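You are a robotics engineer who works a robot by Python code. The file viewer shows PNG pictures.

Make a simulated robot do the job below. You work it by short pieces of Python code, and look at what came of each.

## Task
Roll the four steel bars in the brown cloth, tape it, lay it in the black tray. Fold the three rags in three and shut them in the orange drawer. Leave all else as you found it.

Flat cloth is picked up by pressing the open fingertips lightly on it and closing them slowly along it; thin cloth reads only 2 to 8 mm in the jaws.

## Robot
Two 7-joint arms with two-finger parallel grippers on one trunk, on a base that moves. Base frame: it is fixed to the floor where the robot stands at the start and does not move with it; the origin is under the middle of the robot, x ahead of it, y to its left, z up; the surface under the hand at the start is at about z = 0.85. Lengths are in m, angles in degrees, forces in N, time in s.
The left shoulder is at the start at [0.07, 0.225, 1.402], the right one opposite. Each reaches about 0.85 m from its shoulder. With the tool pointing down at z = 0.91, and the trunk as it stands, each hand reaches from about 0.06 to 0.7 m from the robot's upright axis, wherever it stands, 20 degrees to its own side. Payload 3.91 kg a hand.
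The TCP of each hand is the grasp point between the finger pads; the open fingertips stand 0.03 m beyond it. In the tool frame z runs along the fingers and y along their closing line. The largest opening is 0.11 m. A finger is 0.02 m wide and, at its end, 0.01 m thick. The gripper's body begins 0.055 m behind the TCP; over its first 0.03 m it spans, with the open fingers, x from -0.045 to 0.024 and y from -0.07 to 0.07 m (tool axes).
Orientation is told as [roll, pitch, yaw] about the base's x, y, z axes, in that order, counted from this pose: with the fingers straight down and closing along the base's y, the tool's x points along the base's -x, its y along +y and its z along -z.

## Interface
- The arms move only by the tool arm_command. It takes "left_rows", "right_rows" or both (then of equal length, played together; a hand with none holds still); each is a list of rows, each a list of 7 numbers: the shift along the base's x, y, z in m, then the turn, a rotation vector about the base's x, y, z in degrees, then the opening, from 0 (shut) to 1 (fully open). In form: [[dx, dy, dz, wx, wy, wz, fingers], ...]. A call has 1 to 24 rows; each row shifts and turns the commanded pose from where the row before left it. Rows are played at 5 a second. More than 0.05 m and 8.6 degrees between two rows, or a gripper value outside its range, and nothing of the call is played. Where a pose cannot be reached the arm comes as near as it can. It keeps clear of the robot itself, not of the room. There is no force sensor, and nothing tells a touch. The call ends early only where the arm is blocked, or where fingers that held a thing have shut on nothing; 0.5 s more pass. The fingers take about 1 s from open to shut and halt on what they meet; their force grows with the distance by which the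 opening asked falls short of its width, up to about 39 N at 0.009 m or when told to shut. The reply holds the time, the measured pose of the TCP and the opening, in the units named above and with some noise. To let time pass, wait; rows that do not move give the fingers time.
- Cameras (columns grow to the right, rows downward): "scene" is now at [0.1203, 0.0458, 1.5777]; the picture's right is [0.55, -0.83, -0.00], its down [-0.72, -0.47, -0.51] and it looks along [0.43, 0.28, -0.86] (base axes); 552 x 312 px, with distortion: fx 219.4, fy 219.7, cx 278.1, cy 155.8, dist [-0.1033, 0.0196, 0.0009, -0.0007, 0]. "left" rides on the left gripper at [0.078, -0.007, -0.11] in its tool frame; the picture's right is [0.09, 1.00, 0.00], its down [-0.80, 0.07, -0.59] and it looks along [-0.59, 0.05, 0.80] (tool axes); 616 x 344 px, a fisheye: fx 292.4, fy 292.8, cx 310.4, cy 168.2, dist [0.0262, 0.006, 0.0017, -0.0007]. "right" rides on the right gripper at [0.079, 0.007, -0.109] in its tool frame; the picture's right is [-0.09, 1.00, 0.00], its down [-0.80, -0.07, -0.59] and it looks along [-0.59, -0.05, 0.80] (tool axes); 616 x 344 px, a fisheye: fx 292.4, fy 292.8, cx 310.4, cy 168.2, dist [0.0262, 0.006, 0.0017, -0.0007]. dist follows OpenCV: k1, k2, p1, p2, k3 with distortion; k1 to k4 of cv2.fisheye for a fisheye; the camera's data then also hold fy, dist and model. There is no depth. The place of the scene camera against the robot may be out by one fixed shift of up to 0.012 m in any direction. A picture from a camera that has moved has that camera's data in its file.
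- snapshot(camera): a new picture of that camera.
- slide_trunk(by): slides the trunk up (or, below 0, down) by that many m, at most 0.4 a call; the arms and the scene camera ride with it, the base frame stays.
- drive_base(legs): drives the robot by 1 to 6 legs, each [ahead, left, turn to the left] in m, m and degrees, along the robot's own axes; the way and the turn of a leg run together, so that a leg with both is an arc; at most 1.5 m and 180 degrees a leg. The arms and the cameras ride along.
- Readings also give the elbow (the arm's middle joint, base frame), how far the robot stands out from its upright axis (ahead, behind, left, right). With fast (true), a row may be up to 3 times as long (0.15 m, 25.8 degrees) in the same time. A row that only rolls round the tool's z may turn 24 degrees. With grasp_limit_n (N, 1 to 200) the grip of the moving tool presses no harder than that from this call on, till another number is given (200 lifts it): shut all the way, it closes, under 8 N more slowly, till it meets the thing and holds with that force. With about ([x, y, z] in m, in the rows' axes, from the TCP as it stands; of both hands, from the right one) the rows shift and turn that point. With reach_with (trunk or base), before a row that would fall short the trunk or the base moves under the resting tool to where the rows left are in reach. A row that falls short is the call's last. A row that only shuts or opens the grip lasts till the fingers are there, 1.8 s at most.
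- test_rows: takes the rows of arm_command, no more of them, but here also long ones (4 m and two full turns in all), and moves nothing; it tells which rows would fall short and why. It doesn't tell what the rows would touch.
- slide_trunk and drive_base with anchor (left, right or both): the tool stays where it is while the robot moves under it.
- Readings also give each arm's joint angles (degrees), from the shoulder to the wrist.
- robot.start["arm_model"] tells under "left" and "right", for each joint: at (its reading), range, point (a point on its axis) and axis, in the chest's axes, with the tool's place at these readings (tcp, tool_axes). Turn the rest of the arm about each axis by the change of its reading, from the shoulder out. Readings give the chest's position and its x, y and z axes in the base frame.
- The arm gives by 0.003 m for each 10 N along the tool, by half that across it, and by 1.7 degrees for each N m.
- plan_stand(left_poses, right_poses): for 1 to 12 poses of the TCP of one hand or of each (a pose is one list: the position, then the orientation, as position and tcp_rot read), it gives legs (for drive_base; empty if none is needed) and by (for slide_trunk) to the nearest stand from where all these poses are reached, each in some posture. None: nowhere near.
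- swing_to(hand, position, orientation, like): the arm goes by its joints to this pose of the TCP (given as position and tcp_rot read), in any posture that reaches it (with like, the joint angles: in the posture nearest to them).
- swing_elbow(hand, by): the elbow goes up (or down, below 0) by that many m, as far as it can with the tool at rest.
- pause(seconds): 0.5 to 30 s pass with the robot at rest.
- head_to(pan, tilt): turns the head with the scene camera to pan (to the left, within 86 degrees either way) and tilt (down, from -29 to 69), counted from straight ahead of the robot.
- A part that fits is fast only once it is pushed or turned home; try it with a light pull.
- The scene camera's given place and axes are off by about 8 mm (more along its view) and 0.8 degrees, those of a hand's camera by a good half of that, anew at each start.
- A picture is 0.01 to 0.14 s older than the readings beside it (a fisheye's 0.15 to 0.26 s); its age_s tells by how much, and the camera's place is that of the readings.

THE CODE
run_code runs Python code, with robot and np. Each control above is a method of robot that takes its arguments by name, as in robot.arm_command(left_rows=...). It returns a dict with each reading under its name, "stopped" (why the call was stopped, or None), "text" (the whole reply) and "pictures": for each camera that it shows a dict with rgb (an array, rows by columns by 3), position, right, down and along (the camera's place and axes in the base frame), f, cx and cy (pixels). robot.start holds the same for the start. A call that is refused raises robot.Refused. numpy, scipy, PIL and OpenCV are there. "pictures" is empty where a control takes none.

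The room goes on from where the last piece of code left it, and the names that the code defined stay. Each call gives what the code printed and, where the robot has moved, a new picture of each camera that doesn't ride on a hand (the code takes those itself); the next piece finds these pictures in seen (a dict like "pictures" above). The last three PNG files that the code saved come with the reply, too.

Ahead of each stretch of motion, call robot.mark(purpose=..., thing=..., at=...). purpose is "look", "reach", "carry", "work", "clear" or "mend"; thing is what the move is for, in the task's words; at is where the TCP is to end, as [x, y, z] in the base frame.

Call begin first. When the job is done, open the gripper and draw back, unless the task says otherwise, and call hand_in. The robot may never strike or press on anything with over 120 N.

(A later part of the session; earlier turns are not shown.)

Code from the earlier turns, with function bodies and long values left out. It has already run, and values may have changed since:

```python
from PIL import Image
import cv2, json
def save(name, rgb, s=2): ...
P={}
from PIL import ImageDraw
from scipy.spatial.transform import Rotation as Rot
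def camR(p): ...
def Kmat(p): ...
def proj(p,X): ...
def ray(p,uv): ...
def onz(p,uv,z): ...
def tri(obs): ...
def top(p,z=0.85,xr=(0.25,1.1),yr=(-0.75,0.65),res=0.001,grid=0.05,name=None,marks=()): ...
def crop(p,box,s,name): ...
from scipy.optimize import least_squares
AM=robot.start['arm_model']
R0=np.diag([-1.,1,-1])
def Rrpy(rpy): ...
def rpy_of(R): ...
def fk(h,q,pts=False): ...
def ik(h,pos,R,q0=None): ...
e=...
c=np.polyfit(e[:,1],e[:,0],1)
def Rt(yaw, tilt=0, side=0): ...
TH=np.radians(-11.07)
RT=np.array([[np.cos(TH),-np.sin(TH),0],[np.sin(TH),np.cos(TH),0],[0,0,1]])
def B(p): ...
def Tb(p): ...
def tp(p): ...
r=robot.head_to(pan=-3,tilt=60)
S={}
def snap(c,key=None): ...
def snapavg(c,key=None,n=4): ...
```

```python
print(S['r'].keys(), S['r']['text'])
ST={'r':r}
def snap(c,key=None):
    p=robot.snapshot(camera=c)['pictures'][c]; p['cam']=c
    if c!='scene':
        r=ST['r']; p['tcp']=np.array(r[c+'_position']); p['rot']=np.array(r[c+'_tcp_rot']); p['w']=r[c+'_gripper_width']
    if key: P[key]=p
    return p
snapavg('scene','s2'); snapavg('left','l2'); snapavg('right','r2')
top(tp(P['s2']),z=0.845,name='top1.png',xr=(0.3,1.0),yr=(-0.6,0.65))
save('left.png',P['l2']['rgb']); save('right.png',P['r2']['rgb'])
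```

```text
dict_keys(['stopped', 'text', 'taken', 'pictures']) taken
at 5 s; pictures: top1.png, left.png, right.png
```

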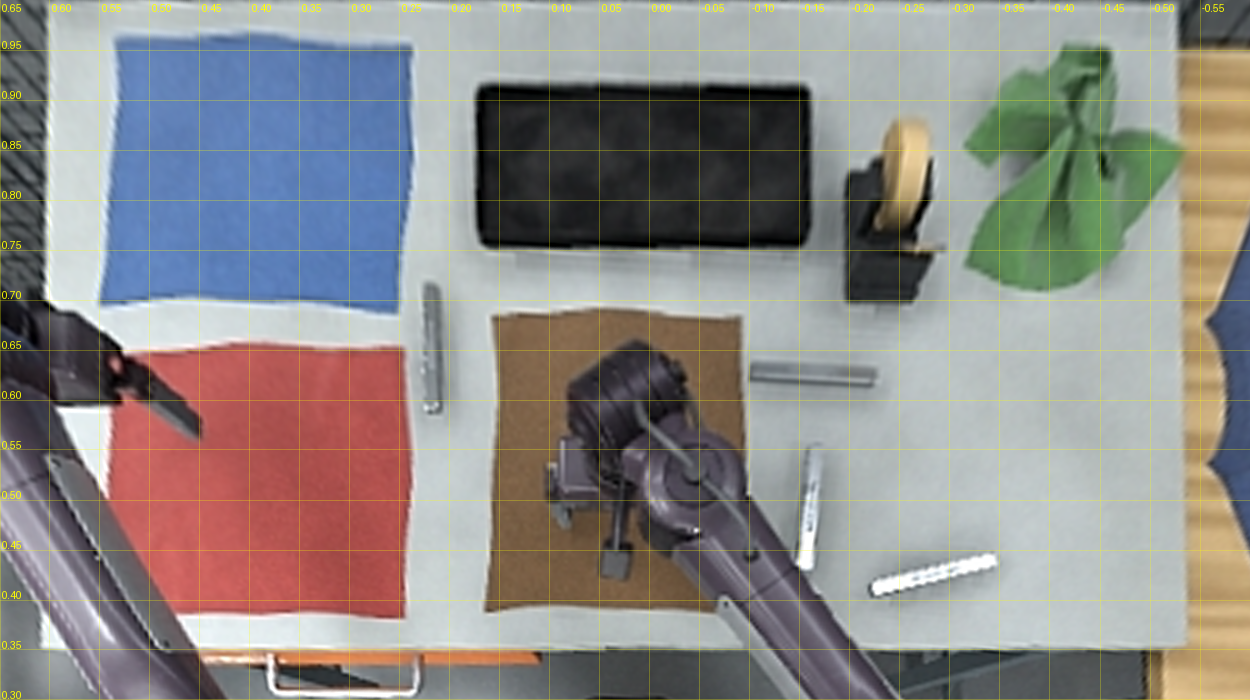

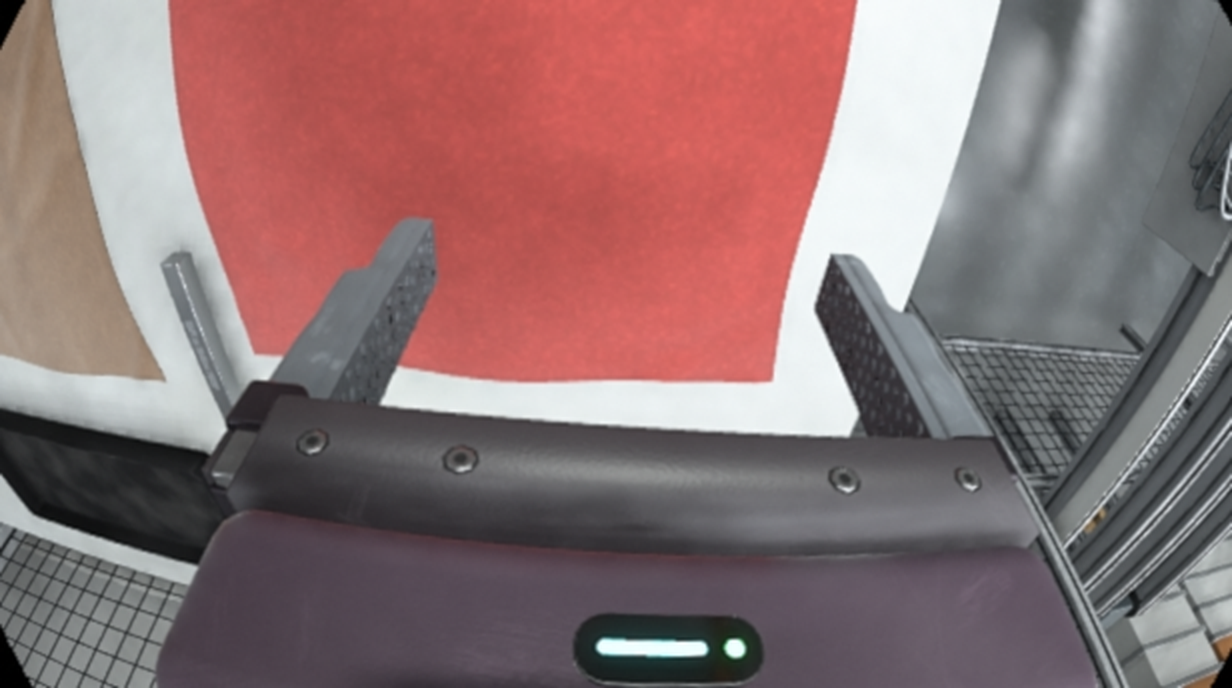

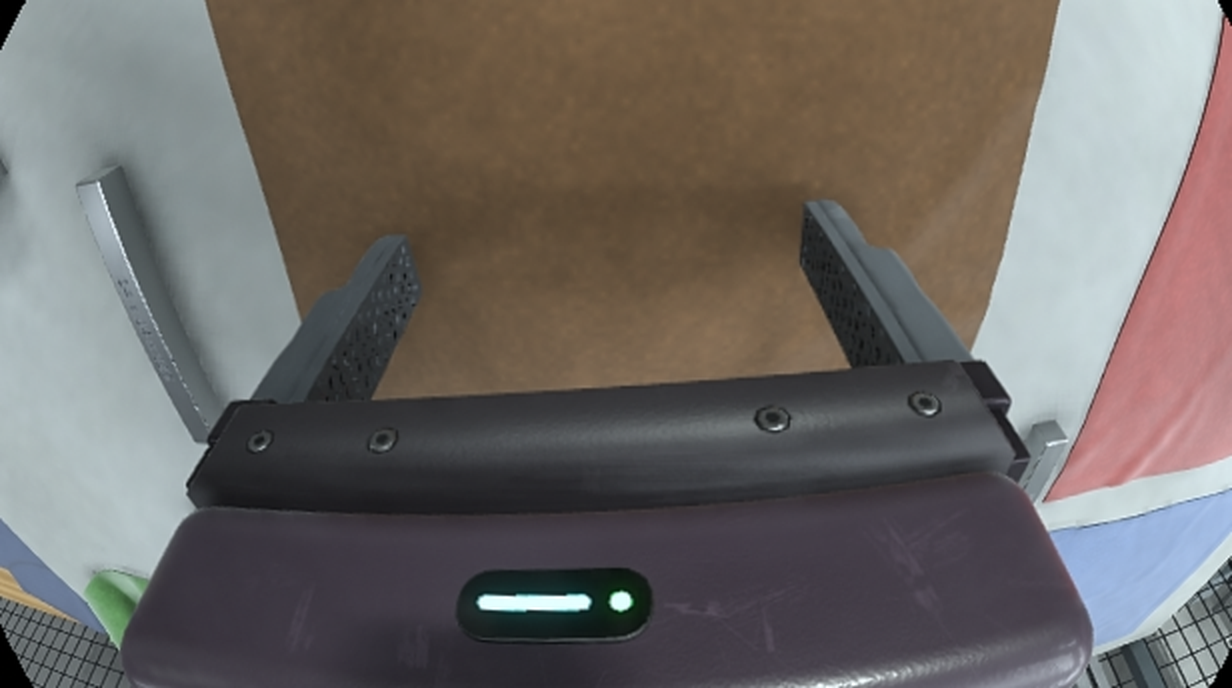

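```python
from scipy.spatial import cKDTree
from scipy import ndimage as ndi
P['scene']['cam']='scene';P['s1']['cam']='scene';P['left']['cam']='left';P['right']['cam']='right'
CAL={'scene':np.zeros(6),'left':np.zeros(6),'right':np.zeros(6),'fix':np.zeros(3)}
def cal(p,C=None):
    C=C or CAL; c=C[p['cam']]; R=camR(p); q=dict(p)
    q['position']=p['position']+c[:3]@R+(B(C['fix']) if p['cam']=='scene' else 0)
    R2=Rot.from_rotvec(c[3:]).as_matrix()@R
    q['right'],q['down'],q['along']=R2
    return q
def T(p): return tp(cal(p))
def masks(rgb):
    f=cv2.GaussianBlur(rgb.astype(np.float32),(0,0),0.6); r,g,b=f[...,0],f[...,1],f[...,2]; s=f.sum(-1)+1
    m={}
    m['red']=((r-g)/s>0.075)&((g-b)/s<0.03)&(r>120)
    m['brown']=((r-b)/s>0.07)&((g-b)/s>0.028)&((r-g)/s>0.025)&((r-g)/s<0.16)
    m['blue']=((b-r)/s>0.09)&(b>130)
    m['green']=((g-r)/s>0.05)&((g-b)/s>0.05)
    m['table']=((f.max(-1)-f.min(-1))/s<0.03)&(s>3*140)
    return m,f
def edges(p,col,region):
    m,f=masks(p['rgb']); M=ndi.binary_opening(m[col],iterations=1)
    H,W=M.shape; vv,uu=np.mgrid[:H,:W]
    cs,_=cv2.findContours(M.astype(np.uint8),cv2.RETR_EXTERNAL,cv2.CHAIN_APPROX_NONE)
    out=[]
    G=cv2.GaussianBlur(M.astype(np.float32),(0,0),2); gy,gx=np.gradient(G)
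    for c in cs:
        if len(c)<40: continue
        for (u,v) in c[::2,0]:
            n=-np.array([gx[v,u],gy[v,u]]); nn=np.linalg.norm(n)
            if nn<1e-3 or u<8 or v<8 or u>W-9 or v>H-9: continue
            n/=nn; ts=np.linspace(-3.5,3.5,29); pts=np.array([u,v])+ts[:,None]*n
            o=pts[-1].round().astype(int); i=pts[0].round().astype(int)
            if not m['table'][o[1],o[0]] or not M[i[1],i[0]]: continue
            c3=np.stack([ndi.map_coordinates(f[...,k],[pts[:,1],pts[:,0]],order=1) for k in range(3)],-1)
            d=c3[-1]-c3[0]; a=(c3-c3[0])@d/(d@d)
            k=np.argmax(a>0.5)
            if k==0: continue
            t=ts[k-1]+(0.5-a[k-1])/(a[k]-a[k-1])*0.25
            out.append(np.array([u,v])+t*n)
    out=np.array(out).reshape(-1,2)
    if len(out):
        X=onz(T(p),out,0.845); ok=(X[:,0]>region[0])&(X[:,0]<region[1])&(X[:,1]>region[2])&(X[:,1]<region[3]); out=out[ok]
    return out
REG={'red':(0.365,0.675,0.22,0.58),'brown':(0.365,0.71,-0.12,0.19),'blue':(0.67,1.0,0.21,0.58)}
E={k:{c:edges(P[k],c,REG[c]) for c in REG} for k in ['scene','s1','s2','left','right','l2','r2']}
print({k:[len(v) for v in E[k].values()] for k in E})
def unpack(x): return {'scene':x[0:6],'left':x[6:12],'right':x[12:18],'fix':x[18:21]},x[21]
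sig=np.r_[[.005,.005,.008],np.radians([.5,.5,.5]),[.003,.003,.0045],np.radians([.3,.3,.3]),[.003,.003,.0045],np.radians([.3,.3,.3]),[.005]*3,0.01]
def fit(E,x,extra=None,its=6):
    x00=np.r_[np.zeros(21),0.85]
    for it in range(its):
        C,z=unpack(x); X={k:{c:onz(tp(cal(P[k],C)),E[k][c],z)[:,:2] for c in E[k] if len(E[k][c])>5} for k in E}
        pairs=[]; ks=list(E)
        for a in ks:
            for b in ks:
                if a>=b: continue
                for c in X[a]:
                    if c not in X[b]: continue
                    tr=cKDTree(X[b][c]); d,j=tr.query(X[a][c],k=3)
                    A=X[b][c]; tg=A[j[:,1]]-A[j[:,2]]; tg2=A[j[:,0]]-A[j[:,2]]
                    tg=np.where((np.linalg.norm(tg,axis=1)>np.linalg.norm(tg2,axis=1))[:,None],tg,tg2); L=np.linalg.norm(tg,axis=1)+1e-9; tg/=L[:,None]
                    nr=np.c_[-tg[:,1],tg[:,0]]; df=X[a][c]-A[j[:,0]]
                    ok=(d[:,0]<(0.02 if it<2 else 0.008))&(np.abs((df*tg).sum(1))<0.006)&(L<0.04)
                    if ok.sum()>3: pairs.append((a,b,c,np.where(ok)[0],j[ok,0],nr[ok]))
        def f(y):
            C,z=unpack(y*sig+x00); cp={k:tp(cal(P[k],C)) for k in E}
            X={k:{c:onz(cp[k],E[k][c],z)[:,:2] for c in E[k] if len(E[k][c])>5} for k in E}
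            res=[((X[a][c][i]-X[b][c][j])*n).sum(1)/0.0012/np.sqrt(max(1,len(i)/6)) for a,b,c,i,j,n in pairs]
            if extra: res.append(extra(C,z))
            return np.r_[np.concatenate(res),y]
        s=least_squares(f,(x-x00)/sig); x=s.x*sig+x00
    cov=np.linalg.inv(s.jac.T@s.jac)
    return x,s,np.sqrt(np.diag(cov))*sig
xc,s,sd=fit(E,np.r_[np.zeros(21),0.845])
C,zt=unpack(xc)
for k in C: print(k,(C[k][:3]*1000).round(1),np.degrees(C[k][3:]).round(2))
print(zt,sd[-1],s.cost)
I=Image.new('RGB',(1500,1400),'white'); d=ImageDraw.Draw(I)
for k,col in zip(E,['black','gray','brown','red','blue','orange','cyan']):
    for c in E[k]:
        if len(E[k][c]):
            for X in onz(tp(cal(P[k],C)),E[k][c],zt): 
                u=(0.6-X[1])*2000; v=(1.02-X[0])*2000; d.ellipse([u-1.5,v-1.5,u+1.5,v+1.5],fill=col)
I.save('c.png')
```

```text
{'scene': [93, 78, 84], 's1': [136, 86, 103], 's2': [111, 117, 115], 'left': [243, 39, 0], 'right': [89, 170, 0], 'l2': [273, 118, 0], 'r2': [147, 157, 40]}
scene [5.5 2.2 3.4] [-0.77 -0.02  0.43]
left [-4.2 -3.   0. ] [0.09 0.26 0.23]
right [5.2 3.6 1.3] [-0.19 -0.03  0.02]
fix [ 3.  -0.4  1.2] []
0.8467050194501313 0.00244437009983874 91.60115997880112
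at 5 s; pictures: c.png
```

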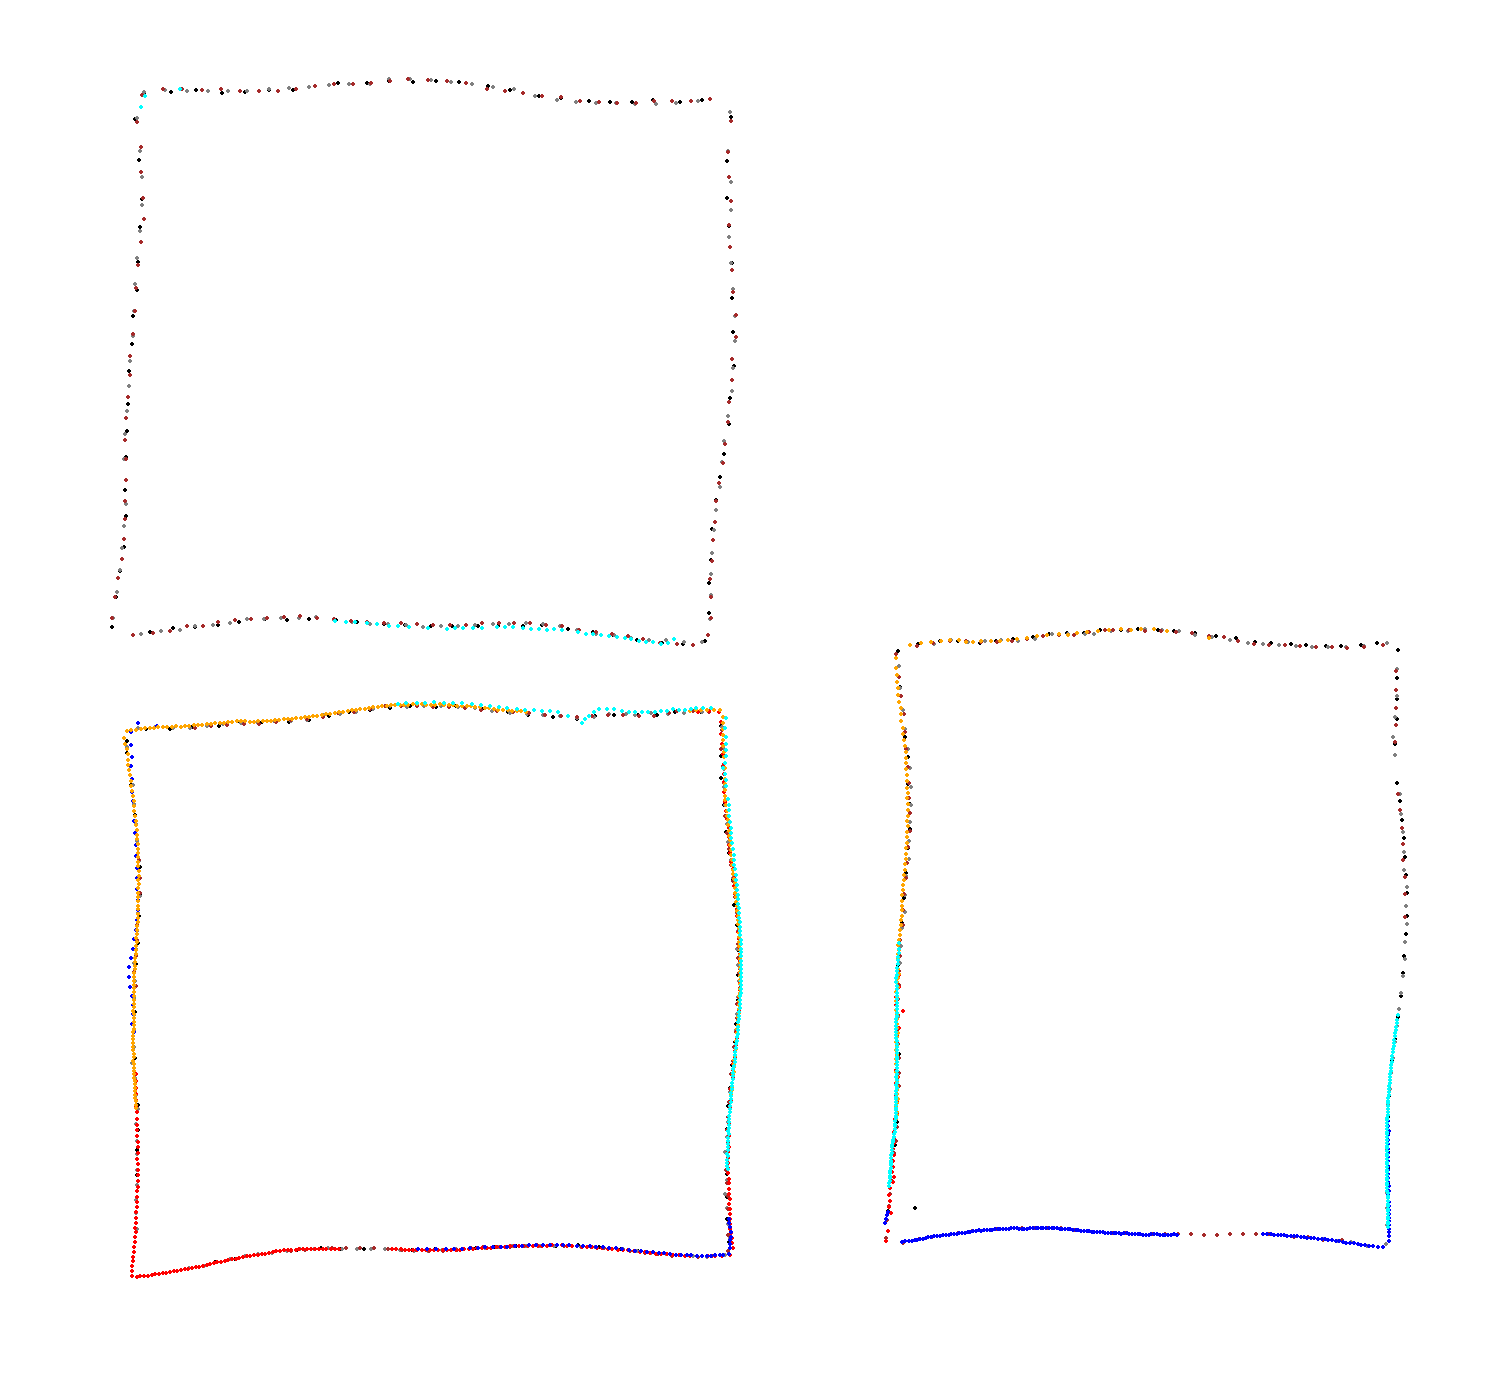

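```python
CAL.update(C); ZT=0.846
def finger_pts(p,w=None):
    R=Rrpy(p['rot']); w=p['w'] if w is None else w
    L=[]
    for s in (-1,1):
        L.append([p['tcp']+R@np.array(a) for a in [(0.01,s*w/2,-0.02),(0.01,s*w/2,0.03),(-0.01,s*w/2,0.03),(-0.01,s*w/2,-0.02)]])
        L.append([p['tcp']+R@np.array(a) for a in [(0.01,s*w/2,0.03),(0.01,s*(w/2+.01),0.03),(0.01,s*(w/2+.01),0.0)]])
    return L
def show(p,name,box=None,s=2,lines=(),blines=(),ticks=True):
    H,W=p['rgb'].shape[:2]; box=box or (0,0,W,H)
    im=Image.fromarray(p['rgb']).crop(box); im=im.resize((int(im.width*s),int(im.height*s)),Image.BICUBIC); d=ImageDraw.Draw(im,'RGBA')
    def px(uv): return [((u-box[0]+.5)*s,(v-box[1]+.5)*s) for u,v in uv]
    for L,q,col in [(l,T(p),(255,0,255,255)) for l in lines]+[(l,cal(p),(0,255,0,255)) for l in blines]:
        L=np.array(L,float)
        if len(L)==1:
            (u,v),=px(proj(q,L)); d.ellipse([u-3,v-3,u+3,v+3],outline=col)
        else:
            LL=np.concatenate([np.linspace(L[i],L[i+1],8) for i in range(len(L)-1)]); d.line(px(proj(q,LL)),fill=col)
    if ticks:
        stp=10 if s>=5 else (20 if s>=3 else 50)
        for u in range(int(np.ceil(box[0]/stp)*stp),box[2],stp): x=(u-box[0]+.5)*s; d.line([(x,0),(x,8)],fill='yellow'); d.text((x+2,8),str(u),fill='yellow')
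        for v in range(int(np.ceil(box[1]/stp)*stp),box[3],stp): y=(v-box[1]+.5)*s; d.line([(0,y),(8,y)],fill='yellow'); d.text((10,y-5),str(v),fill='yellow')
    im.save(name); return im
show(P['r2'],'a.png',(20,70,470,240),4,blines=finger_pts(P['r2']))
show(P['l2'],'b.png',(60,90,510,240),4,blines=finger_pts(P['l2']))
top(T(P['s2']),z=ZT+0.012,name='top1.png',xr=(0.36,0.9),yr=(-0.4,0.3),res=0.0005,grid=0.02)
```

```text
at 5 s; pictures: a.png, b.png, top1.png
```

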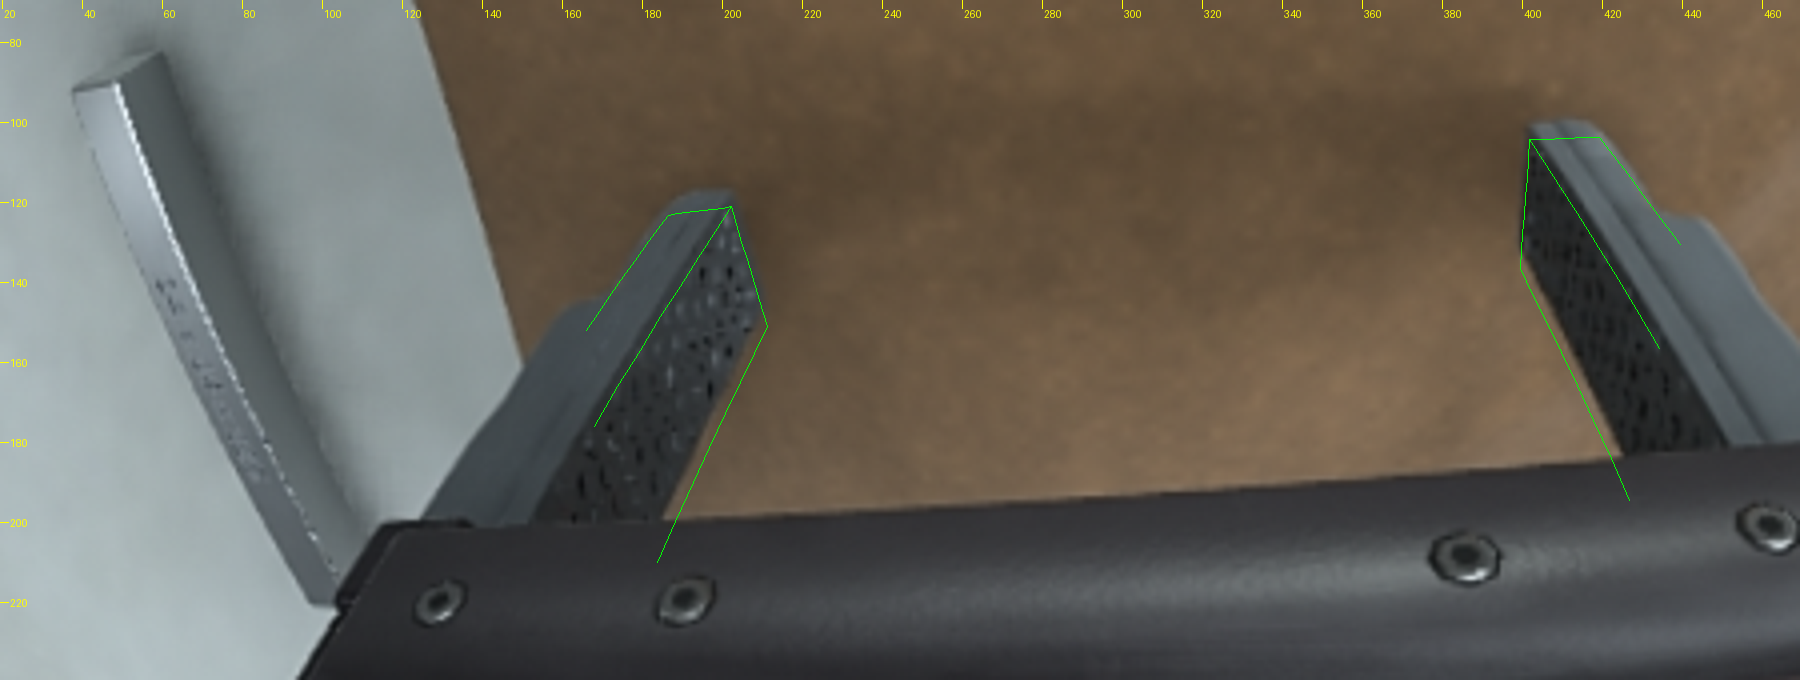

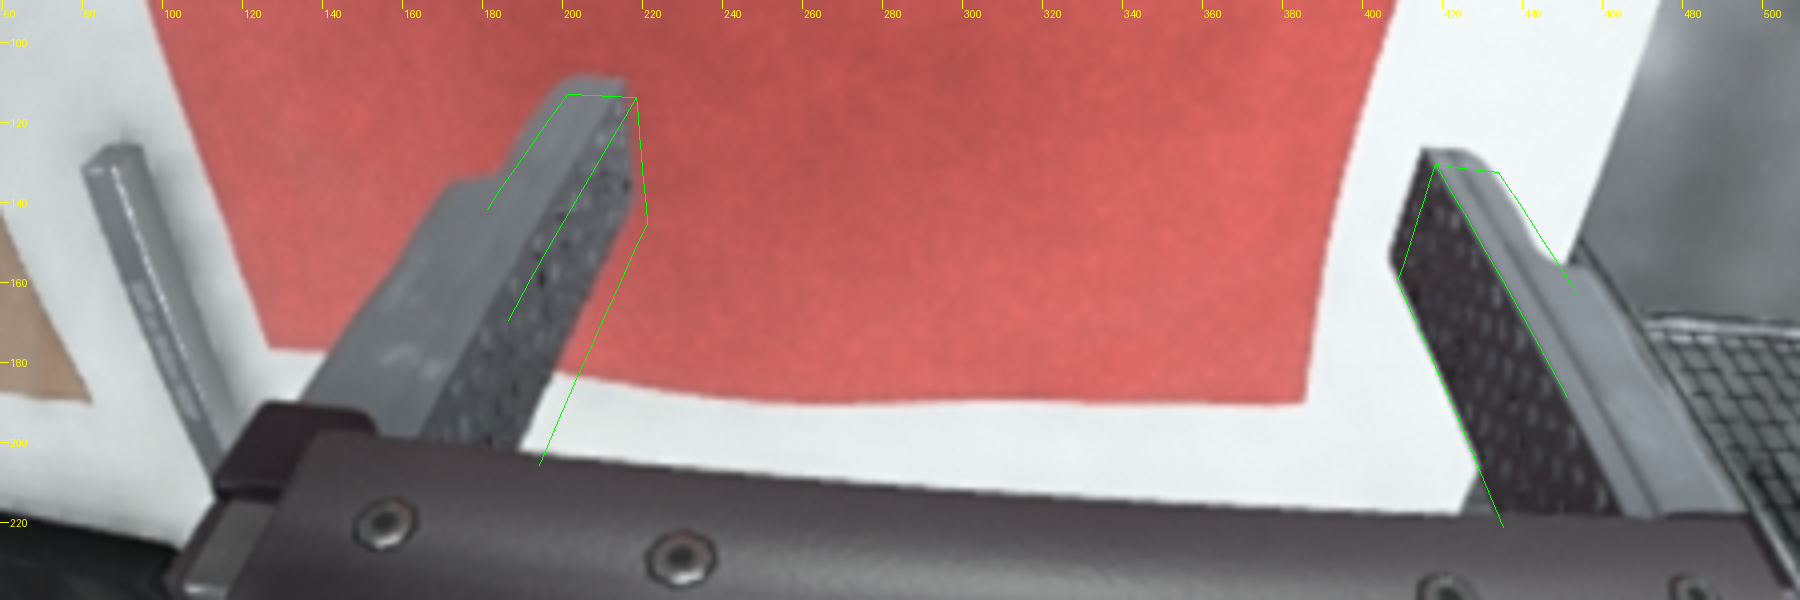

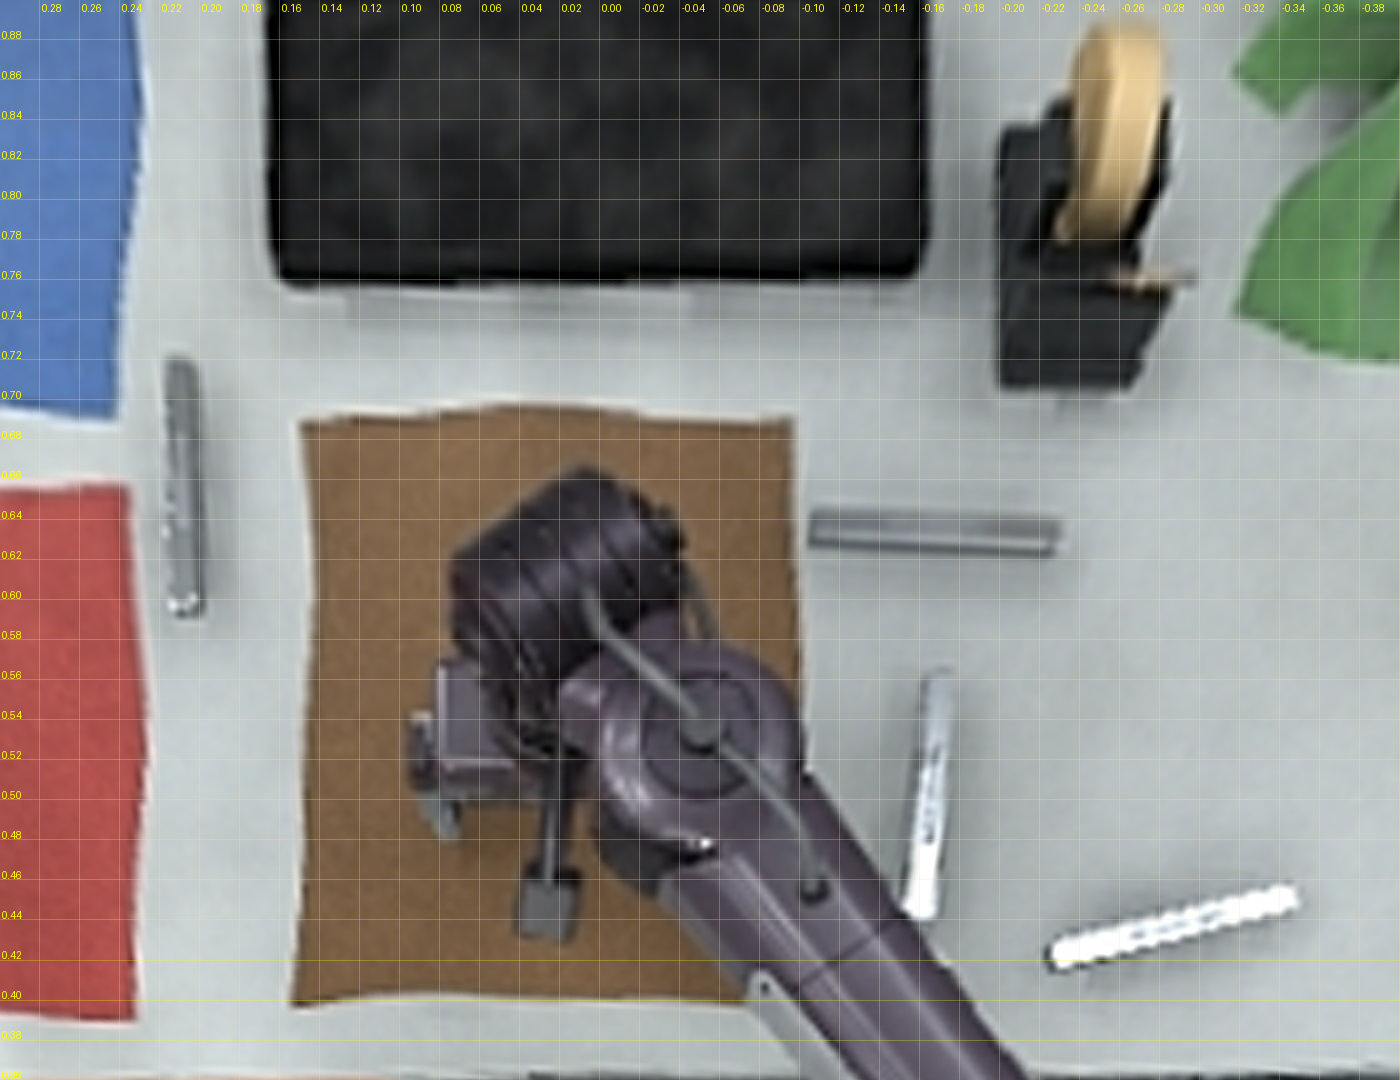

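```python
FT={'r2':[(202.5,116.5),(210.5,146),(402,100),(399.5,132)],'l2':[(216,109),(218.5,139.5),(415,126.5),(406.5,155)]}
def extra(C,z):
    res=[]
    for k,uv in FT.items():
        p=P[k]; R=Rrpy(p['rot'])
        X=[p['tcp']+R@np.array(a) for a in [(0.01,-.055,.03),(-.01,-.055,.03),(.01,.055,.03),(-.01,.055,.03)]]
        res.append((proj(cal(p,C),X)-np.array(uv)).ravel()/1.0)
    return np.concatenate(res)
xc,s,sd=fit(E,xc,extra,its=3)
C,zt=unpack(xc); CAL.update(C)
for k in C: print(k,(C[k][:3]*1000).round(1),np.degrees(C[k][3:]).round(2))
print(zt,sd[-1],s.cost,extra(C,zt).round(1))
def chestT():
    r=ST['r']; return np.array(r['chest position']),np.array(r['chest axes'])
def ikT(h,p,R,q0=None,dz=0):
    c,A=chestT(); c=c+[0,0,dz]
    if q0 is None: q0=ST['r'][h+'_joint angles']
    return ik(h,A@(B(p)-c),A@RT@R,q0)
for dz in (0,-0.08):
  for h,yaw,v in (('right',90,0.005),('left',-90,0.045)):
    q=None
    for tl in (0,-15,-30,-40,-15,0,15,30,45,60,70):
        R=Rt(yaw,tl); p=np.array([0.56,v,0.875])-R[:,2]*0.022
        q,er=ikT(h,p,R,q,dz); print(dz,h,tl,q.round(),round(er,1))
```

```text
scene [ 5.  -0.3  1.6] [-0.72 -0.03  0.43]
left [-2.5 -0.3 -0. ] [0.14 0.27 0.24]
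right [5.5 6.2 1.3] [-0.2  -0.    0.01]
fix [ 4.2 -0.8  2.3] []
0.8475050651857592 0.0006568108050193515 95.42760974766877 [-0.4  0.3  0.6  0.8 -0.5 -0.2 -0.4  0.1  0.  -0.2  0.3  0.9  0.5 -0.9
 -0.1  0.1]
0 right 0 [ 13.  -4. -23.  75. -45. -88. -22.] 0.0
0 right -15 [ 20. -14.  -8.  60. -44. -99. -31.] 0.0
0 right -30 [  33.  -17.    0.   37.  -35. -104.  -40.] 0.0
0 right -40 [ 50. -19.   0.   7.  -0. -97. -71.] 0.7
0 right -15 [ 31. -13.  -7.  44. -78. -94.   2.] 0.0
0 right 0 [ 21.  -2. -26.  68. -71. -83.   6.] 0.0
0 right 15 [ 21.  14. -50.  84. -49. -72.   8.] 0.0
0 right 30 [ 34.  25. -81.  92. -19. -67.  10.] 0.0
0 right 45 [  52.   21. -116.   92.    8.  -70.   17.] 0.0
0 right 60 [  61.    6. -143.   86.   23.  -81.   30.] 0.0
0 right 70 [  61.   -8. -145.   77.  -40.  -88.   94.] 0.0
0 left 0 [  8.  -4. -25.  81. -14. -90. -50.] 0.0
0 left -15 [  16.  -12.  -15.   67.  -15. -100.  -57.] 0.0
0 left -30 [  28.  -16.   -6.   46.  -12. -106.  -62.] 0.0
0 left -40 [  44.  -17.   -0.   18.   -7. -103.  -67.] 0.0
0 left -15 [  16.  -12.  -14.   67.  -17. -100.  -55.] 0.0
0 left 0 [  8.  -4. -25.  81. -15. -90. -49.] 0.0
0 left 15 [  6.  10. -41.  90.  -6. -77. -42.] 0.0
0 left 30 [ 13.  22. -64.  94.  15. -67. -38.] 0.0
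0 left 45 [ 22.  24. -88.  91.  45. -58. -42.] 0.0
0 left 60 [  23.   18. -100.   80.   66.  -46.  -46.] 0.0
0 left 70 [  21.   14. -104.   69.   75.  -37.  -46.] 0.0
-0.08 right 0 [   9.  -11.  -17.   89.  -37. -104.  -35.] 0.0
-0.08 right -15 [  15.  -18.  -11.   78.  -24. -113.  -49.] 0.0
-0.08 right -30 [  26.  -18.  -12.   60.    0. -113.  -69.] 26.1
-0.08 right -40 [  49.  -21.  -12.   18.   36. -113. -103.] 22.4
-0.08 right -15 [  19.   -9.  -30.   78.   24. -113.  -83.] 0.0
-0.08 right 0 [  12.   -2.  -38.   90.   27. -103.  -79.] 0.0
-0.08 right 15 [  9.   7. -48.  99.  31. -91. -73.] 0.0
-0.08 right 30 [ 13.  17. -64. 104.  41. -78. -66.] 0.0
-0.08 right 45 [ 20.  21. -83. 101.  62. -65. -67.] 0.0
-0.08 right 60 [ 21.  19. -93.  94.  76. -49. -68.] 0.0
-0.08 right 70 [ 20.  17. -97.  87.  81. -38. -65.] 0.0
-0.08 left 0 [   7.   -7.  -22.   93.  -18. -103.  -50.] 0.0
-0.08 left -15 [  15.  -14.  -14.   80.  -14. -113.  -58.] 0.0
-0.08 left -30 [  24.  -16.  -11.   62.   -0. -113.  -70.] 29.9
-0.08 left -40 [  53.  -21.  -14.   11.   49. -113. -117.] 20.4
-0.08 left -15 [  16.   -9.  -25.   80.   14. -113.  -77.] 0.0
-0.08 left 0 [  10.   -2.  -32.   93.   15. -103.  -73.] 0.0
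-0.08 left 15 [  6.   8. -43. 102.  19. -90. -66.] 0.0
-0.08 left 30 [ 12.  21. -61. 106.  31. -78. -58.] 0.0
-0.08 left 45 [ 24.  26. -87. 104.  57. -67. -58.] 0.0
-0.08 left 60 [ 23.  22. -95.  97.  76. -49. -66.] 0.0
-0.08 left 70 [ 21.  19. -99.  89.  82. -38. -64.] 0.0
at 5 s; pictures: none, as the robot has not moved
```

```python
from scipy.interpolate import PchipInterpolator
ZT=0.846
# state of a hand in the table frame: [u,v,z,yaw,tilt,side,opening]
def meas(h):
    r=ST['r']; return Tb(r[h+'_position']),RT.T@Rrpy(r[h+'_tcp_rot']),r[h+'_gripper_width']
CUR={h:np.r_[meas(h)[0],0.07,0,0,0.11] for h in ('left','right')}
CMD={h:(meas(h)[0],meas(h)[1]) for h in ('left','right')}
def Rs(s): return Rt(s[3],s[4],s[5])
def path(h,wps,s0=None):
    # wps: [(rows, dict of changes)], smooth through the way points
    idx=dict(u=0,v=1,z=2,yaw=3,tilt=4,side=5,w=6)
    s=(CUR[h] if s0 is None else s0).copy(); ts=[0]; Sx=[s.copy()]
    for n,d in wps:
        for k,val in d.items():
            if k=='p': s[:3]=val
            elif k[0]=='d': s[idx[k[1:]]]+=val
            else: s[idx[k]]=val
        ts.append(ts[-1]+n); Sx.append(s.copy())
    Sx=np.array(Sx); t=np.arange(1,ts[-1]+1)
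    out=PchipInterpolator(ts,Sx)(t) if len(ts)>2 else Sx[0]+(Sx[1]-Sx[0])*(t/ts[-1])[:,None]
    out[:,6]=np.interp(t,ts,Sx[:,6])
    return out
def rows_of(h,states,c=None):
    p,R=c or CMD[h]; rows=[]
    for s in states:
        R2=Rs(s); dp=B(s[:3]-p); w=B(Rot.from_matrix(R2@R.T).as_rotvec(degrees=True))
        rows.append([float(a) for a in np.r_[dp,w,np.clip(s[6]/0.11,0,1)]]); p,R=s[:3].copy(),R2
    return rows,(p,R)
def status(hs=('left','right')):
    r=ST['r']
    for h in hs:
        p,R,w=meas(h); e=np.degrees(Rot.from_matrix(R@CMD[h][1].T).as_rotvec())
        print(h,'pos',p.round(4),'err mm',((p-CMD[h][0])*1000).round(1),'deg',e.round(1),'w',w,'q',r[h+'_joint angles'],'elbow',Tb(r[h+'_elbow']).round(2))
    print('t',r['t'],'chest',Tb(r['chest position']).round(3),'stopped',r['stopped'])
def pad(L,R):
    n=max(len(a) for a in (L,R) if a is not None)
    return [None if a is None else np.r_[a,np.repeat(a[-1:],n-len(a),0)] for a in (L,R)],n
def limits(L=None,R=None):
    ok=True
    for h,a in (('left',L),('right',R)):
        if a is None: continue
        rw=np.array(rows_of(h,a)[0]); m=(np.linalg.norm(rw[:,:3],axis=1).max(),np.linalg.norm(rw[:,3:6],axis=1).max())
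        if m[0]>0.05 or m[1]>8.6: print('TOO LONG',h,m); ok=False
    return ok
def test(L=None,R=None):
    (L,R),n=pad(L,R); k=int(np.ceil(n/24)); kw={}
    for h,a in (('left',L),('right',R)):
        if a is not None: kw[h+'_rows']=rows_of(h,a[::-1][::k][::-1])[0]
    t=robot.test_rows(**kw); print('TEST',t['text']); return t
def go(L=None,R=None,quiet=False,**opt):
    (L,R),n=pad(L,R)
    if not opt.get('fast'): assert limits(L,R)
    k=int(np.ceil(n/24)); cuts=np.linspace(0,n,k+1).round().astype(int)
    for a0,a1 in zip(cuts[:-1],cuts[1:]):
        kw=dict(opt); new={}
        for h,a in (('left',L),('right',R)):
            if a is not None: kw[h+'_rows'],new[h]=rows_of(h,a[a0:a1])
        r=robot.arm_command(**kw); ST['r']=r
        for h,a in (('left',L),('right',R)):
            if a is not None: CMD[h]=new[h]; CUR[h]=a[a1-1].copy()
        extra_=[l for l in r['text'].split('\n') if not l.startswith(('t:','left_','right_','trunk travel','robot x','stands out','chest','head pan'))]
        if extra_: print(extra_)
        if r['stopped']:
            status(); raise RuntimeError('stopped: %s'%r['stopped'])
    if not quiet: status([h for h,a in (('left',L),('right',R)) if a is not None])
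    return r
def mark(purpose,thing,p): robot.mark(purpose=purpose,thing=thing,at=[round(float(a),4) for a in B(np.asarray(p)[:3])])
L=path('left',[(3,{}),(10,dict(u=0.655,v=0.2075,z=0.93,yaw=0.7,w=0.05))])
R=path('right',[(3,dict(u=0.485,v=-0.03,z=0.935,yaw=22)),(11,dict(u=0.43,v=-0.33,z=0.96,yaw=103.2,w=0.05))])
limits(L,R); t=test(L,R); print(t.keys())
```

```text
TEST right hand would fall short: row 4, 5, 6, 7, 8, 9, 10, 11, 12, 13, 14 (row 4: the arm would meet the robot's body; short by 0.02 m and 7.0 degrees; another posture of the arm reaches the last pose; with reach_with the robot looks for a place from which the rows are in reach)
dict_keys(['stopped', 'text', 'right hand would fall short', 'pictures'])
at 5 s; pictures: scene
```

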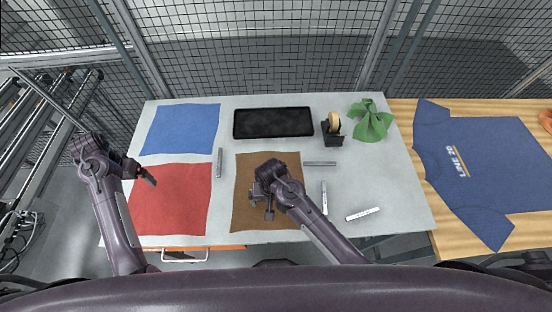

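```python
for nm,w in {
 'noturn':[(3,dict(u=0.485,v=-0.03,z=0.935)),(11,dict(u=0.43,v=-0.33,z=0.96,w=0.05))],
 'neg':[(3,dict(u=0.485,v=-0.03,z=0.935,yaw=-15)),(11,dict(u=0.43,v=-0.33,z=0.96,yaw=-76.8,w=0.05))],
 'fwd':[(3,dict(u=0.52,v=-0.03,z=0.935,yaw=22)),(5,dict(u=0.54,v=-0.2,z=0.96,yaw=60)),(6,dict(u=0.43,v=-0.33,z=0.96,yaw=103.2,w=0.05))],
 'turnonly':[(14,dict(yaw=103.2))],
 'up':[(5,dict(z=1.0))],
 'low':[(3,dict(u=0.485,v=-0.03,z=0.905,yaw=22)),(11,dict(u=0.4375,v=-0.2875,z=0.91,yaw=103.2,w=0.05))],
 }.items():
    print(nm); test(None,path('right',w))
```

```text
noturn
TEST right hand would fall short: row 10, 11, 12, 13, 14 (row 10: the arm would meet the robot's body; short by 0.029 m and 0.0 degrees; another posture of the arm reaches the last pose; with reach_with the robot looks for a place from which the rows are in reach)
neg
TEST every row is in reach
fwd
TEST right hand would fall short: row 4, 5, 6, 7, 8, 9, 10, 11, 12, 13, 14 (row 4: the arm would meet the robot's body; short by 0.009 m and 3.0 degrees; another posture of the arm reaches the last pose; with reach_with the robot looks for a place from which the rows are in reach)
turnonly
TEST every row is in reach
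up
TEST every row is in reach
low
TEST every row is in reach
at 5 s; pictures: scene
```

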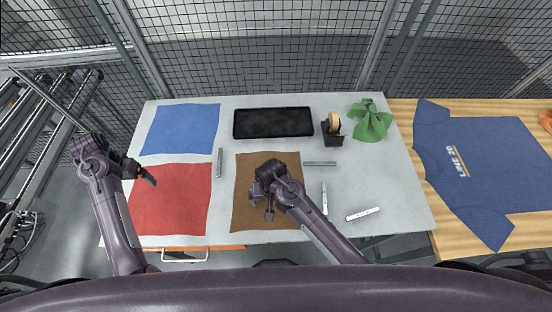

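```python
mark("reach","steel bars",[0.43,-0.33,0.96])
ST['r']=robot.swing_elbow(hand='right',by=0.03); status(['right'])
L=path('left',[(3,{}),(10,dict(u=0.655,v=0.2075,z=0.93,yaw=0.7,w=0.05))])
R=path('right',[(3,dict(u=0.485,v=-0.03,z=0.935,yaw=22)),(11,dict(u=0.43,v=-0.33,z=0.96,yaw=103.2,w=0.05))])
t=test(L,R)
if 'every row' in t['text']:
    go(L,R)
    snapavg('left','l3',2); snapavg('right','r3',2); snapavg('scene','s3',3)
    show(P['l3'],'a.png'); show(P['r3'],'b.png')
```

```text
right pos [0.4916 0.0152 0.895 ] err mm [0.  0.  0.1] deg [0. 0. 0.] w 0.1099 q [0.5, 0.1, -41.6, 90.5, 26.2, -90.8, 15.4] elbow [ 0.2 -0.2  1.1]
t 6.8 chest [0.12  0.019 1.401] stopped None
TEST right hand would fall short: row 4, 5, 6, 7, 8, 9, 10, 11, 12, 13, 14 (row 4: the arm would meet the robot's body; short by 0.017 m and 6.0 degrees; another posture of the arm reaches the last pose; with reach_with the robot looks for a place from which the rows are in reach)
at 7 s; pictures: scene
```

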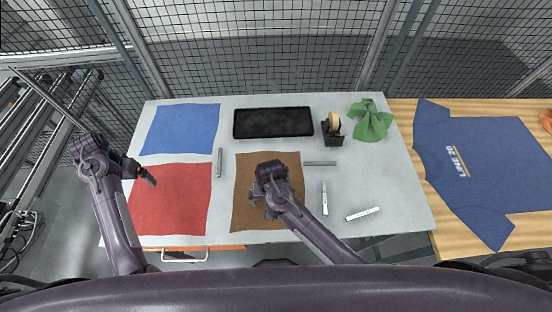

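```python
def ikc(h,p,R,q0,j,val,dz=0):
    c,A=chestT(); c=c+[0,0,dz]; pos=A@(B(p)-c); Rr=A@RT@R
    rg=np.array(AM[h]['range'])
    def f(q):
        Tq,Aq=fk(h,q); return np.r_[(Tq-pos)*1000,Rot.from_matrix(Aq@Rr.T).as_rotvec()*200,(q[j]-val)*0.3]
    s=least_squares(f,np.clip(q0,rg[:,0]+3,rg[:,1]-3),bounds=(rg[:,0]+2,rg[:,1]-2),max_nfev=60)
    return s.x,np.linalg.norm(s.fun[:6])
def jointsT(h,q):
    c,A=chestT(); Tq,Aq,J=fk(h,q,True); return [Tb(c+A.T@x) for x in J+[Tq]]
for p,R in [([0.4916,0.015,0.895],Rt(0)),([0.43,-0.33,0.96],Rt(103)),([0.4375,-0.2875,0.88],Rt(103)),([0.61,-0.167,0.88],Rt(88)),([0.576,0.025,0.89],Rt(90))]:
    q=np.array(ST['r']['right_joint angles']); print(p)
    for j2 in (-10,0,8,16,24,32,45):
        q,er=ikc('right',p,R,q,1,j2); print('  ',q.round(),round(er,1),jointsT('right',q)[3].round(3))
```

```text
[0.4916, 0.015, 0.895]
   [  6. -10. -44.  78.  81. -87. -36.] 0.0 [ 0.23  -0.142  1.111]
   [  0.  -0. -40.  90.  18. -91.  22.] 0.0 [ 0.203 -0.195  1.101]
   [ -0.   0. -37.  91.   4. -91.  33.] 0.2 [ 0.201 -0.198  1.101]
   [ -0.   0. -37.  91.   4. -91.  33.] 0.4 [ 0.201 -0.198  1.101]
   [ -0.   0. -37.  91.   4. -91.  33.] 0.6 [ 0.201 -0.198  1.101]
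   [ -0.   0. -37.  91.   4. -91.  33.] 0.8 [ 0.201 -0.198  1.101]
   [ -0.   1. -37.  91.   4. -90.  33.] 1.1 [ 0.201 -0.199  1.101]
[0.43, -0.33, 0.96]
   [ -18.  -10.   27.  119.   -4.  -99. -127.] 0.0 [ 0.112 -0.165  1.113]
   [ -20.   -0.   15.  119.   30. -100. -147.] 0.0 [ 0.1   -0.213  1.113]
   [ -20.    8.    7.  117.   52. -103. -159.] 0.0 [ 0.104 -0.252  1.115]
   [ -18.   16.    0.  114.   70. -106. -168.] 0.0 [ 0.115 -0.291  1.121]
   [ -17.   19.   -3.  114.   76. -108. -170.] 0.6 [ 0.12  -0.307  1.125]
   [ -17.   21.   -4.  113.   78. -109. -170.] 1.4 [ 0.122 -0.313  1.127]
   [ -17.   23.   -6.  113.   80. -110. -170.] 3.0 [ 0.126 -0.324  1.131]
[0.4375, -0.2875, 0.88]
   [ -21.   -7.   18.  108.   -5.  -86. -116.] 0.1 [ 0.097 -0.18   1.116]
   [-13.  -0.  27. 100. -76. -84. -53.] 0.0 [ 0.135 -0.217  1.105]
   [-13.   4.  24.  99. -82. -81. -44.] 0.7 [ 0.138 -0.237  1.106]
   [-13.   7.  22.  99. -82. -79. -41.] 2.0 [ 0.135 -0.25   1.108]
   [-13.  29.   2.  99. -82. -61. -18.] 0.9 [ 0.148 -0.355  1.142]
   [-12.  32.  -0.  99. -81. -58. -15.] 0.0 [ 0.153 -0.367  1.148]
   [ -8.  45. -14. 101. -75. -48.  -6.] 0.0 [ 0.176 -0.417  1.185]
[0.61, -0.167, 0.88]
   [  16.  -10.   -6.   69.   62.  -81. -141.] 0.0 [ 0.287 -0.154  1.123]
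   [  9.  -0.  -4.  78. -12. -87. -72.] 0.0 [ 0.255 -0.207  1.109]
   [ 19.   8.  -7.  67. -65. -79. -20.] 0.0 [ 0.3   -0.247  1.126]
   [ 26.  16. -22.  64. -75. -66.  -0.] 0.0 [ 0.33  -0.284  1.148]
   [ 35.  24. -43.  63. -76. -49.  14.] 0.0 [ 0.359 -0.317  1.181]
   [ 57.  31. -87.  67. -66. -20.  34.] 0.0 [ 0.413 -0.343  1.257]
   [ 57.  31. -87.  67. -66. -20.  34.] 0.4 [ 0.413 -0.344  1.257]
[0.576, 0.025, 0.89]
   [ 13. -10. -33.  71.  25. -87. -81.] 0.0 [ 0.267 -0.145  1.119]
   [ 33.  -0. -42.  57. -73. -67.  19.] 0.0 [ 0.363 -0.194  1.159]
   [ 55.   5. -83.  58. -72. -31.  45.] 0.1 [ 0.433 -0.215  1.23 ]
   [ 55.   5. -83.  58. -72. -31.  45.] 0.4 [ 0.433 -0.216  1.23 ]
   [ 55.   5. -83.  58. -72. -31.  45.] 0.6 [ 0.433 -0.216  1.23 ]
   [ 55.   5. -83.  58. -72. -31.  45.] 0.9 [ 0.433 -0.217  1.23 ]
   [ 55.   6. -83.  58. -72. -31.  46.] 1.3 [ 0.433 -0.217  1.23 ]
at 7 s; pictures: none, as the robot has not moved
```

```python
def simpath(h,states,q=None,dz=0,every=3):
    q=np.array(ST['r'][h+'_joint angles'] if q is None else q,float)
    for i,s in enumerate(states):
        q,er=ikT(h,s[:3],Rs(s),q,dz)
        if i%every==every-1 or i==len(states)-1 or er>1: print('   ',s[:6].round(3),q.round(),round(er,1))
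    return q
for dz in (-0.06,-0.11):
    print('dz',dz)
    q=np.array(ST['r']['right_joint angles'])
    for d in np.linspace(0,dz,5): q,er=ikT('right',CUR['right'][:3],Rs(CUR['right']),q,d)
    print(q.round())
    R=path('right',[(3,dict(u=0.485,v=-0.03,z=0.915,yaw=22)),(11,dict(u=0.4375,v=-0.2875,z=0.92,yaw=103.2)),(3,dict(z=0.88)),(6,dict(u=0.61,v=-0.167,z=0.89,yaw=88)),(6,dict(u=0.576,v=0.025,yaw=90)),(12,dict(tilt=90,z=0.96))])
    simpath('right',R,q,dz)
```

```text
dz -0.06
[   4.    3.  -45.   99.   27. -101.   18.]
    [ 0.485 -0.03   0.915 22.     0.     0.   ] [  -1.    6.  -37.  108.   18. -104.   -2.] 0.0
    [ 0.472 -0.105  0.918 48.47   0.     0.   ] [ -12.    7.  -22.  117.    8. -103.  -33.] 0.0
    [ 0.455 -0.198  0.919 77.219  0.     0.   ] [ -21.   -0.   -1.  123.   -3. -102.  -74.] 0.0
    [ 0.441 -0.27   0.92  98.307  0.     0.   ] [ -20.   -9.   17.  124.  -10. -102. -107.] 0.0
    [  0.438  -0.288   0.91  103.2     0.      0.   ] [ -20.  -10.   21.  122.  -12. -100. -114.] 0.0
    [  0.45   -0.282   0.881 102.074   0.      0.   ] [ -19.   -8.   18.  116.  -11.  -96. -111.] 0.0
    [ 0.565 -0.22   0.887 91.941  0.     0.   ] [  0.  -0.   3.  99.  -3. -99. -92.] 0.0
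    [ 0.607 -0.136  0.89  88.148  0.     0.   ] [  9.  -1. -10.  89.   2. -98. -80.] 0.0
    [ 5.8500e-01 -1.4000e-02  8.9000e-01  8.9481e+01  0.0000e+00  0.0000e+00] [ 11.  -5. -27.  85.   6. -98. -68.] 0.0
    [5.76e-01 2.50e-02 8.91e-01 9.00e+01 8.16e-01 0.00e+00] [ 13.  -7. -32.  83.   7. -97. -64.] 0.0
    [5.7600e-01 2.5000e-02 9.0000e-01 9.0000e+01 1.2222e+01 0.0000e+00] [ 11.   1. -41.  91.  10. -89. -59.] 0.0
    [5.7600e-01 2.5000e-02 9.1700e-01 9.0000e+01 3.4878e+01 0.0000e+00] [ 21.  19. -69. 100.  27. -76. -46.] 0.0
    [5.7600e-01 2.5000e-02 9.4100e-01 9.0000e+01 6.5972e+01 0.0000e+00] [  33.   15. -103.   91.   82.  -55.  -65.] 0.0
    [5.76e-01 2.50e-02 9.60e-01 9.00e+01 9.00e+01 0.00e+00] [ 16.  10. -88.  79.  82. -15. -68.] 0.0
dz -0.11
[   7.    4.  -46.  105.   26. -109.   21.]
    [ 0.485 -0.03   0.915 22.     0.     0.   ] [   2.    7.  -39.  114.   19. -112.   -1.] 0.0
    [ 0.472 -0.105  0.918 48.47   0.     0.   ] [  -8.    9.  -24.  123.   12. -112.  -34.] 0.0
    [ 0.455 -0.198  0.919 77.219  0.     0.   ] [ -18.    3.   -4.  129.    5. -111.  -77.] 0.0
    [ 0.441 -0.27   0.92  98.307  0.     0.   ] [ -19.   -4.   13.  130.    1. -111. -112.] 0.0
    [  0.438  -0.288   0.91  103.2     0.      0.   ] [ -19.   -6.   17.  129.    0. -109. -121.] 0.0
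    [  0.45   -0.282   0.881 102.074   0.      0.   ] [ -19.   -5.   15.  123.    1. -104. -118.] 0.0
    [ 0.565 -0.22   0.887 91.941  0.     0.   ] [   2.    1.    0.  105.    5. -107.  -97.] 0.0
    [ 0.607 -0.136  0.89  88.148  0.     0.   ] [  11.   -0.  -13.   95.    8. -106.  -84.] 0.0
    [ 5.8500e-01 -1.4000e-02  8.9000e-01  8.9481e+01  0.0000e+00  0.0000e+00] [  14.   -4.  -29.   91.   11. -105.  -71.] 0.0
    [5.76e-01 2.50e-02 8.91e-01 9.00e+01 8.16e-01 0.00e+00] [  15.   -6.  -34.   89.   12. -104.  -67.] 0.0
    [5.7600e-01 2.5000e-02 9.0000e-01 9.0000e+01 1.2222e+01 0.0000e+00] [ 13.   1. -42.  97.  14. -97. -62.] 0.0
    [5.7600e-01 2.5000e-02 9.1700e-01 9.0000e+01 3.4878e+01 0.0000e+00] [ 24.  20. -68. 107.  24. -84. -45.] 0.0
    [5.7600e-01 2.5000e-02 9.4100e-01 9.0000e+01 6.5972e+01 0.0000e+00] [  78.    9. -139.  105.   53.  -92.   -4.] 0.0
    [5.76e-01 2.50e-02 9.60e-01 9.00e+01 9.00e+01 0.00e+00] [  84.   -4. -145.  101.   -0. -109.   55.] 0.0
at 7 s; pictures: none, as the robot has not moved
```

```python
np.set_printoptions(suppress=True,linewidth=200)
ST['r']=robot.slide_trunk(by=-0.06,anchor='both'); status()
L=path('left',[(3,{}),(10,dict(u=0.655,v=0.2075,z=0.93,yaw=0.7,w=0.05))])
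R=path('right',[(3,dict(u=0.485,v=-0.03,z=0.915,yaw=22)),(11,dict(u=0.44,v=-0.33,z=0.93,yaw=103.2,w=0.05))])
t=test(L,R)
if 'every row' in t['text']:
    go(L,R)
    snapavg('left','l3',2); snapavg('right','r3',2); snapavg('scene','s3',3)
    show(P['l3'],'a.png'); show(P['r3'],'b.png')
```

```text
left pos [0.5383 0.451  0.9757] err mm [-0.   0.1  0.1] deg [0. 0. 0.] w 0.1099 q [4.8, 4.2, 28.4, 96.9, 6.3, -103.2, -34.8] elbow [0.23 0.27 1.1 ]
right pos [0.4915 0.0152 0.895 ] err mm [-0.1 -0.   0.1] deg [0. 0. 0.] w 0.1099 q [0.5, 0.1, -41.6, 90.5, 26.2, -90.8, 15.4] elbow [ 0.2 -0.2  1.1]
t 7.2 chest [0.12  0.019 1.401] stopped None
TEST every row is in reach
["left joints allow a turn about the tool's z of: [250.0, -100.0]", "right joints allow a turn about the tool's z of: [120.0, 0.0]"]
left pos [0.6539 0.2072 0.9309] err mm [-1.1 -0.3  0.9] deg [-0.1  0.2 -0.1] w 0.05 q [20.0, -2.1, -11.6, 72.4, 41.6, -93.3, -29.6] elbow [0.31 0.23 1.13]
right pos [ 0.4394 -0.3304  0.9304] err mm [-0.6 -0.4  0.4] deg [-0.   0.1 -0. ] w 0.0496 q [-16.7, -10.1, 27.8, 114.3, -9.7, -94.8, -122.9] elbow [ 0.12 -0.16  1.11]
t 12.1 chest [0.12  0.016 1.401] stopped None
at 12 s; pictures: scene, a.png, b.png
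```

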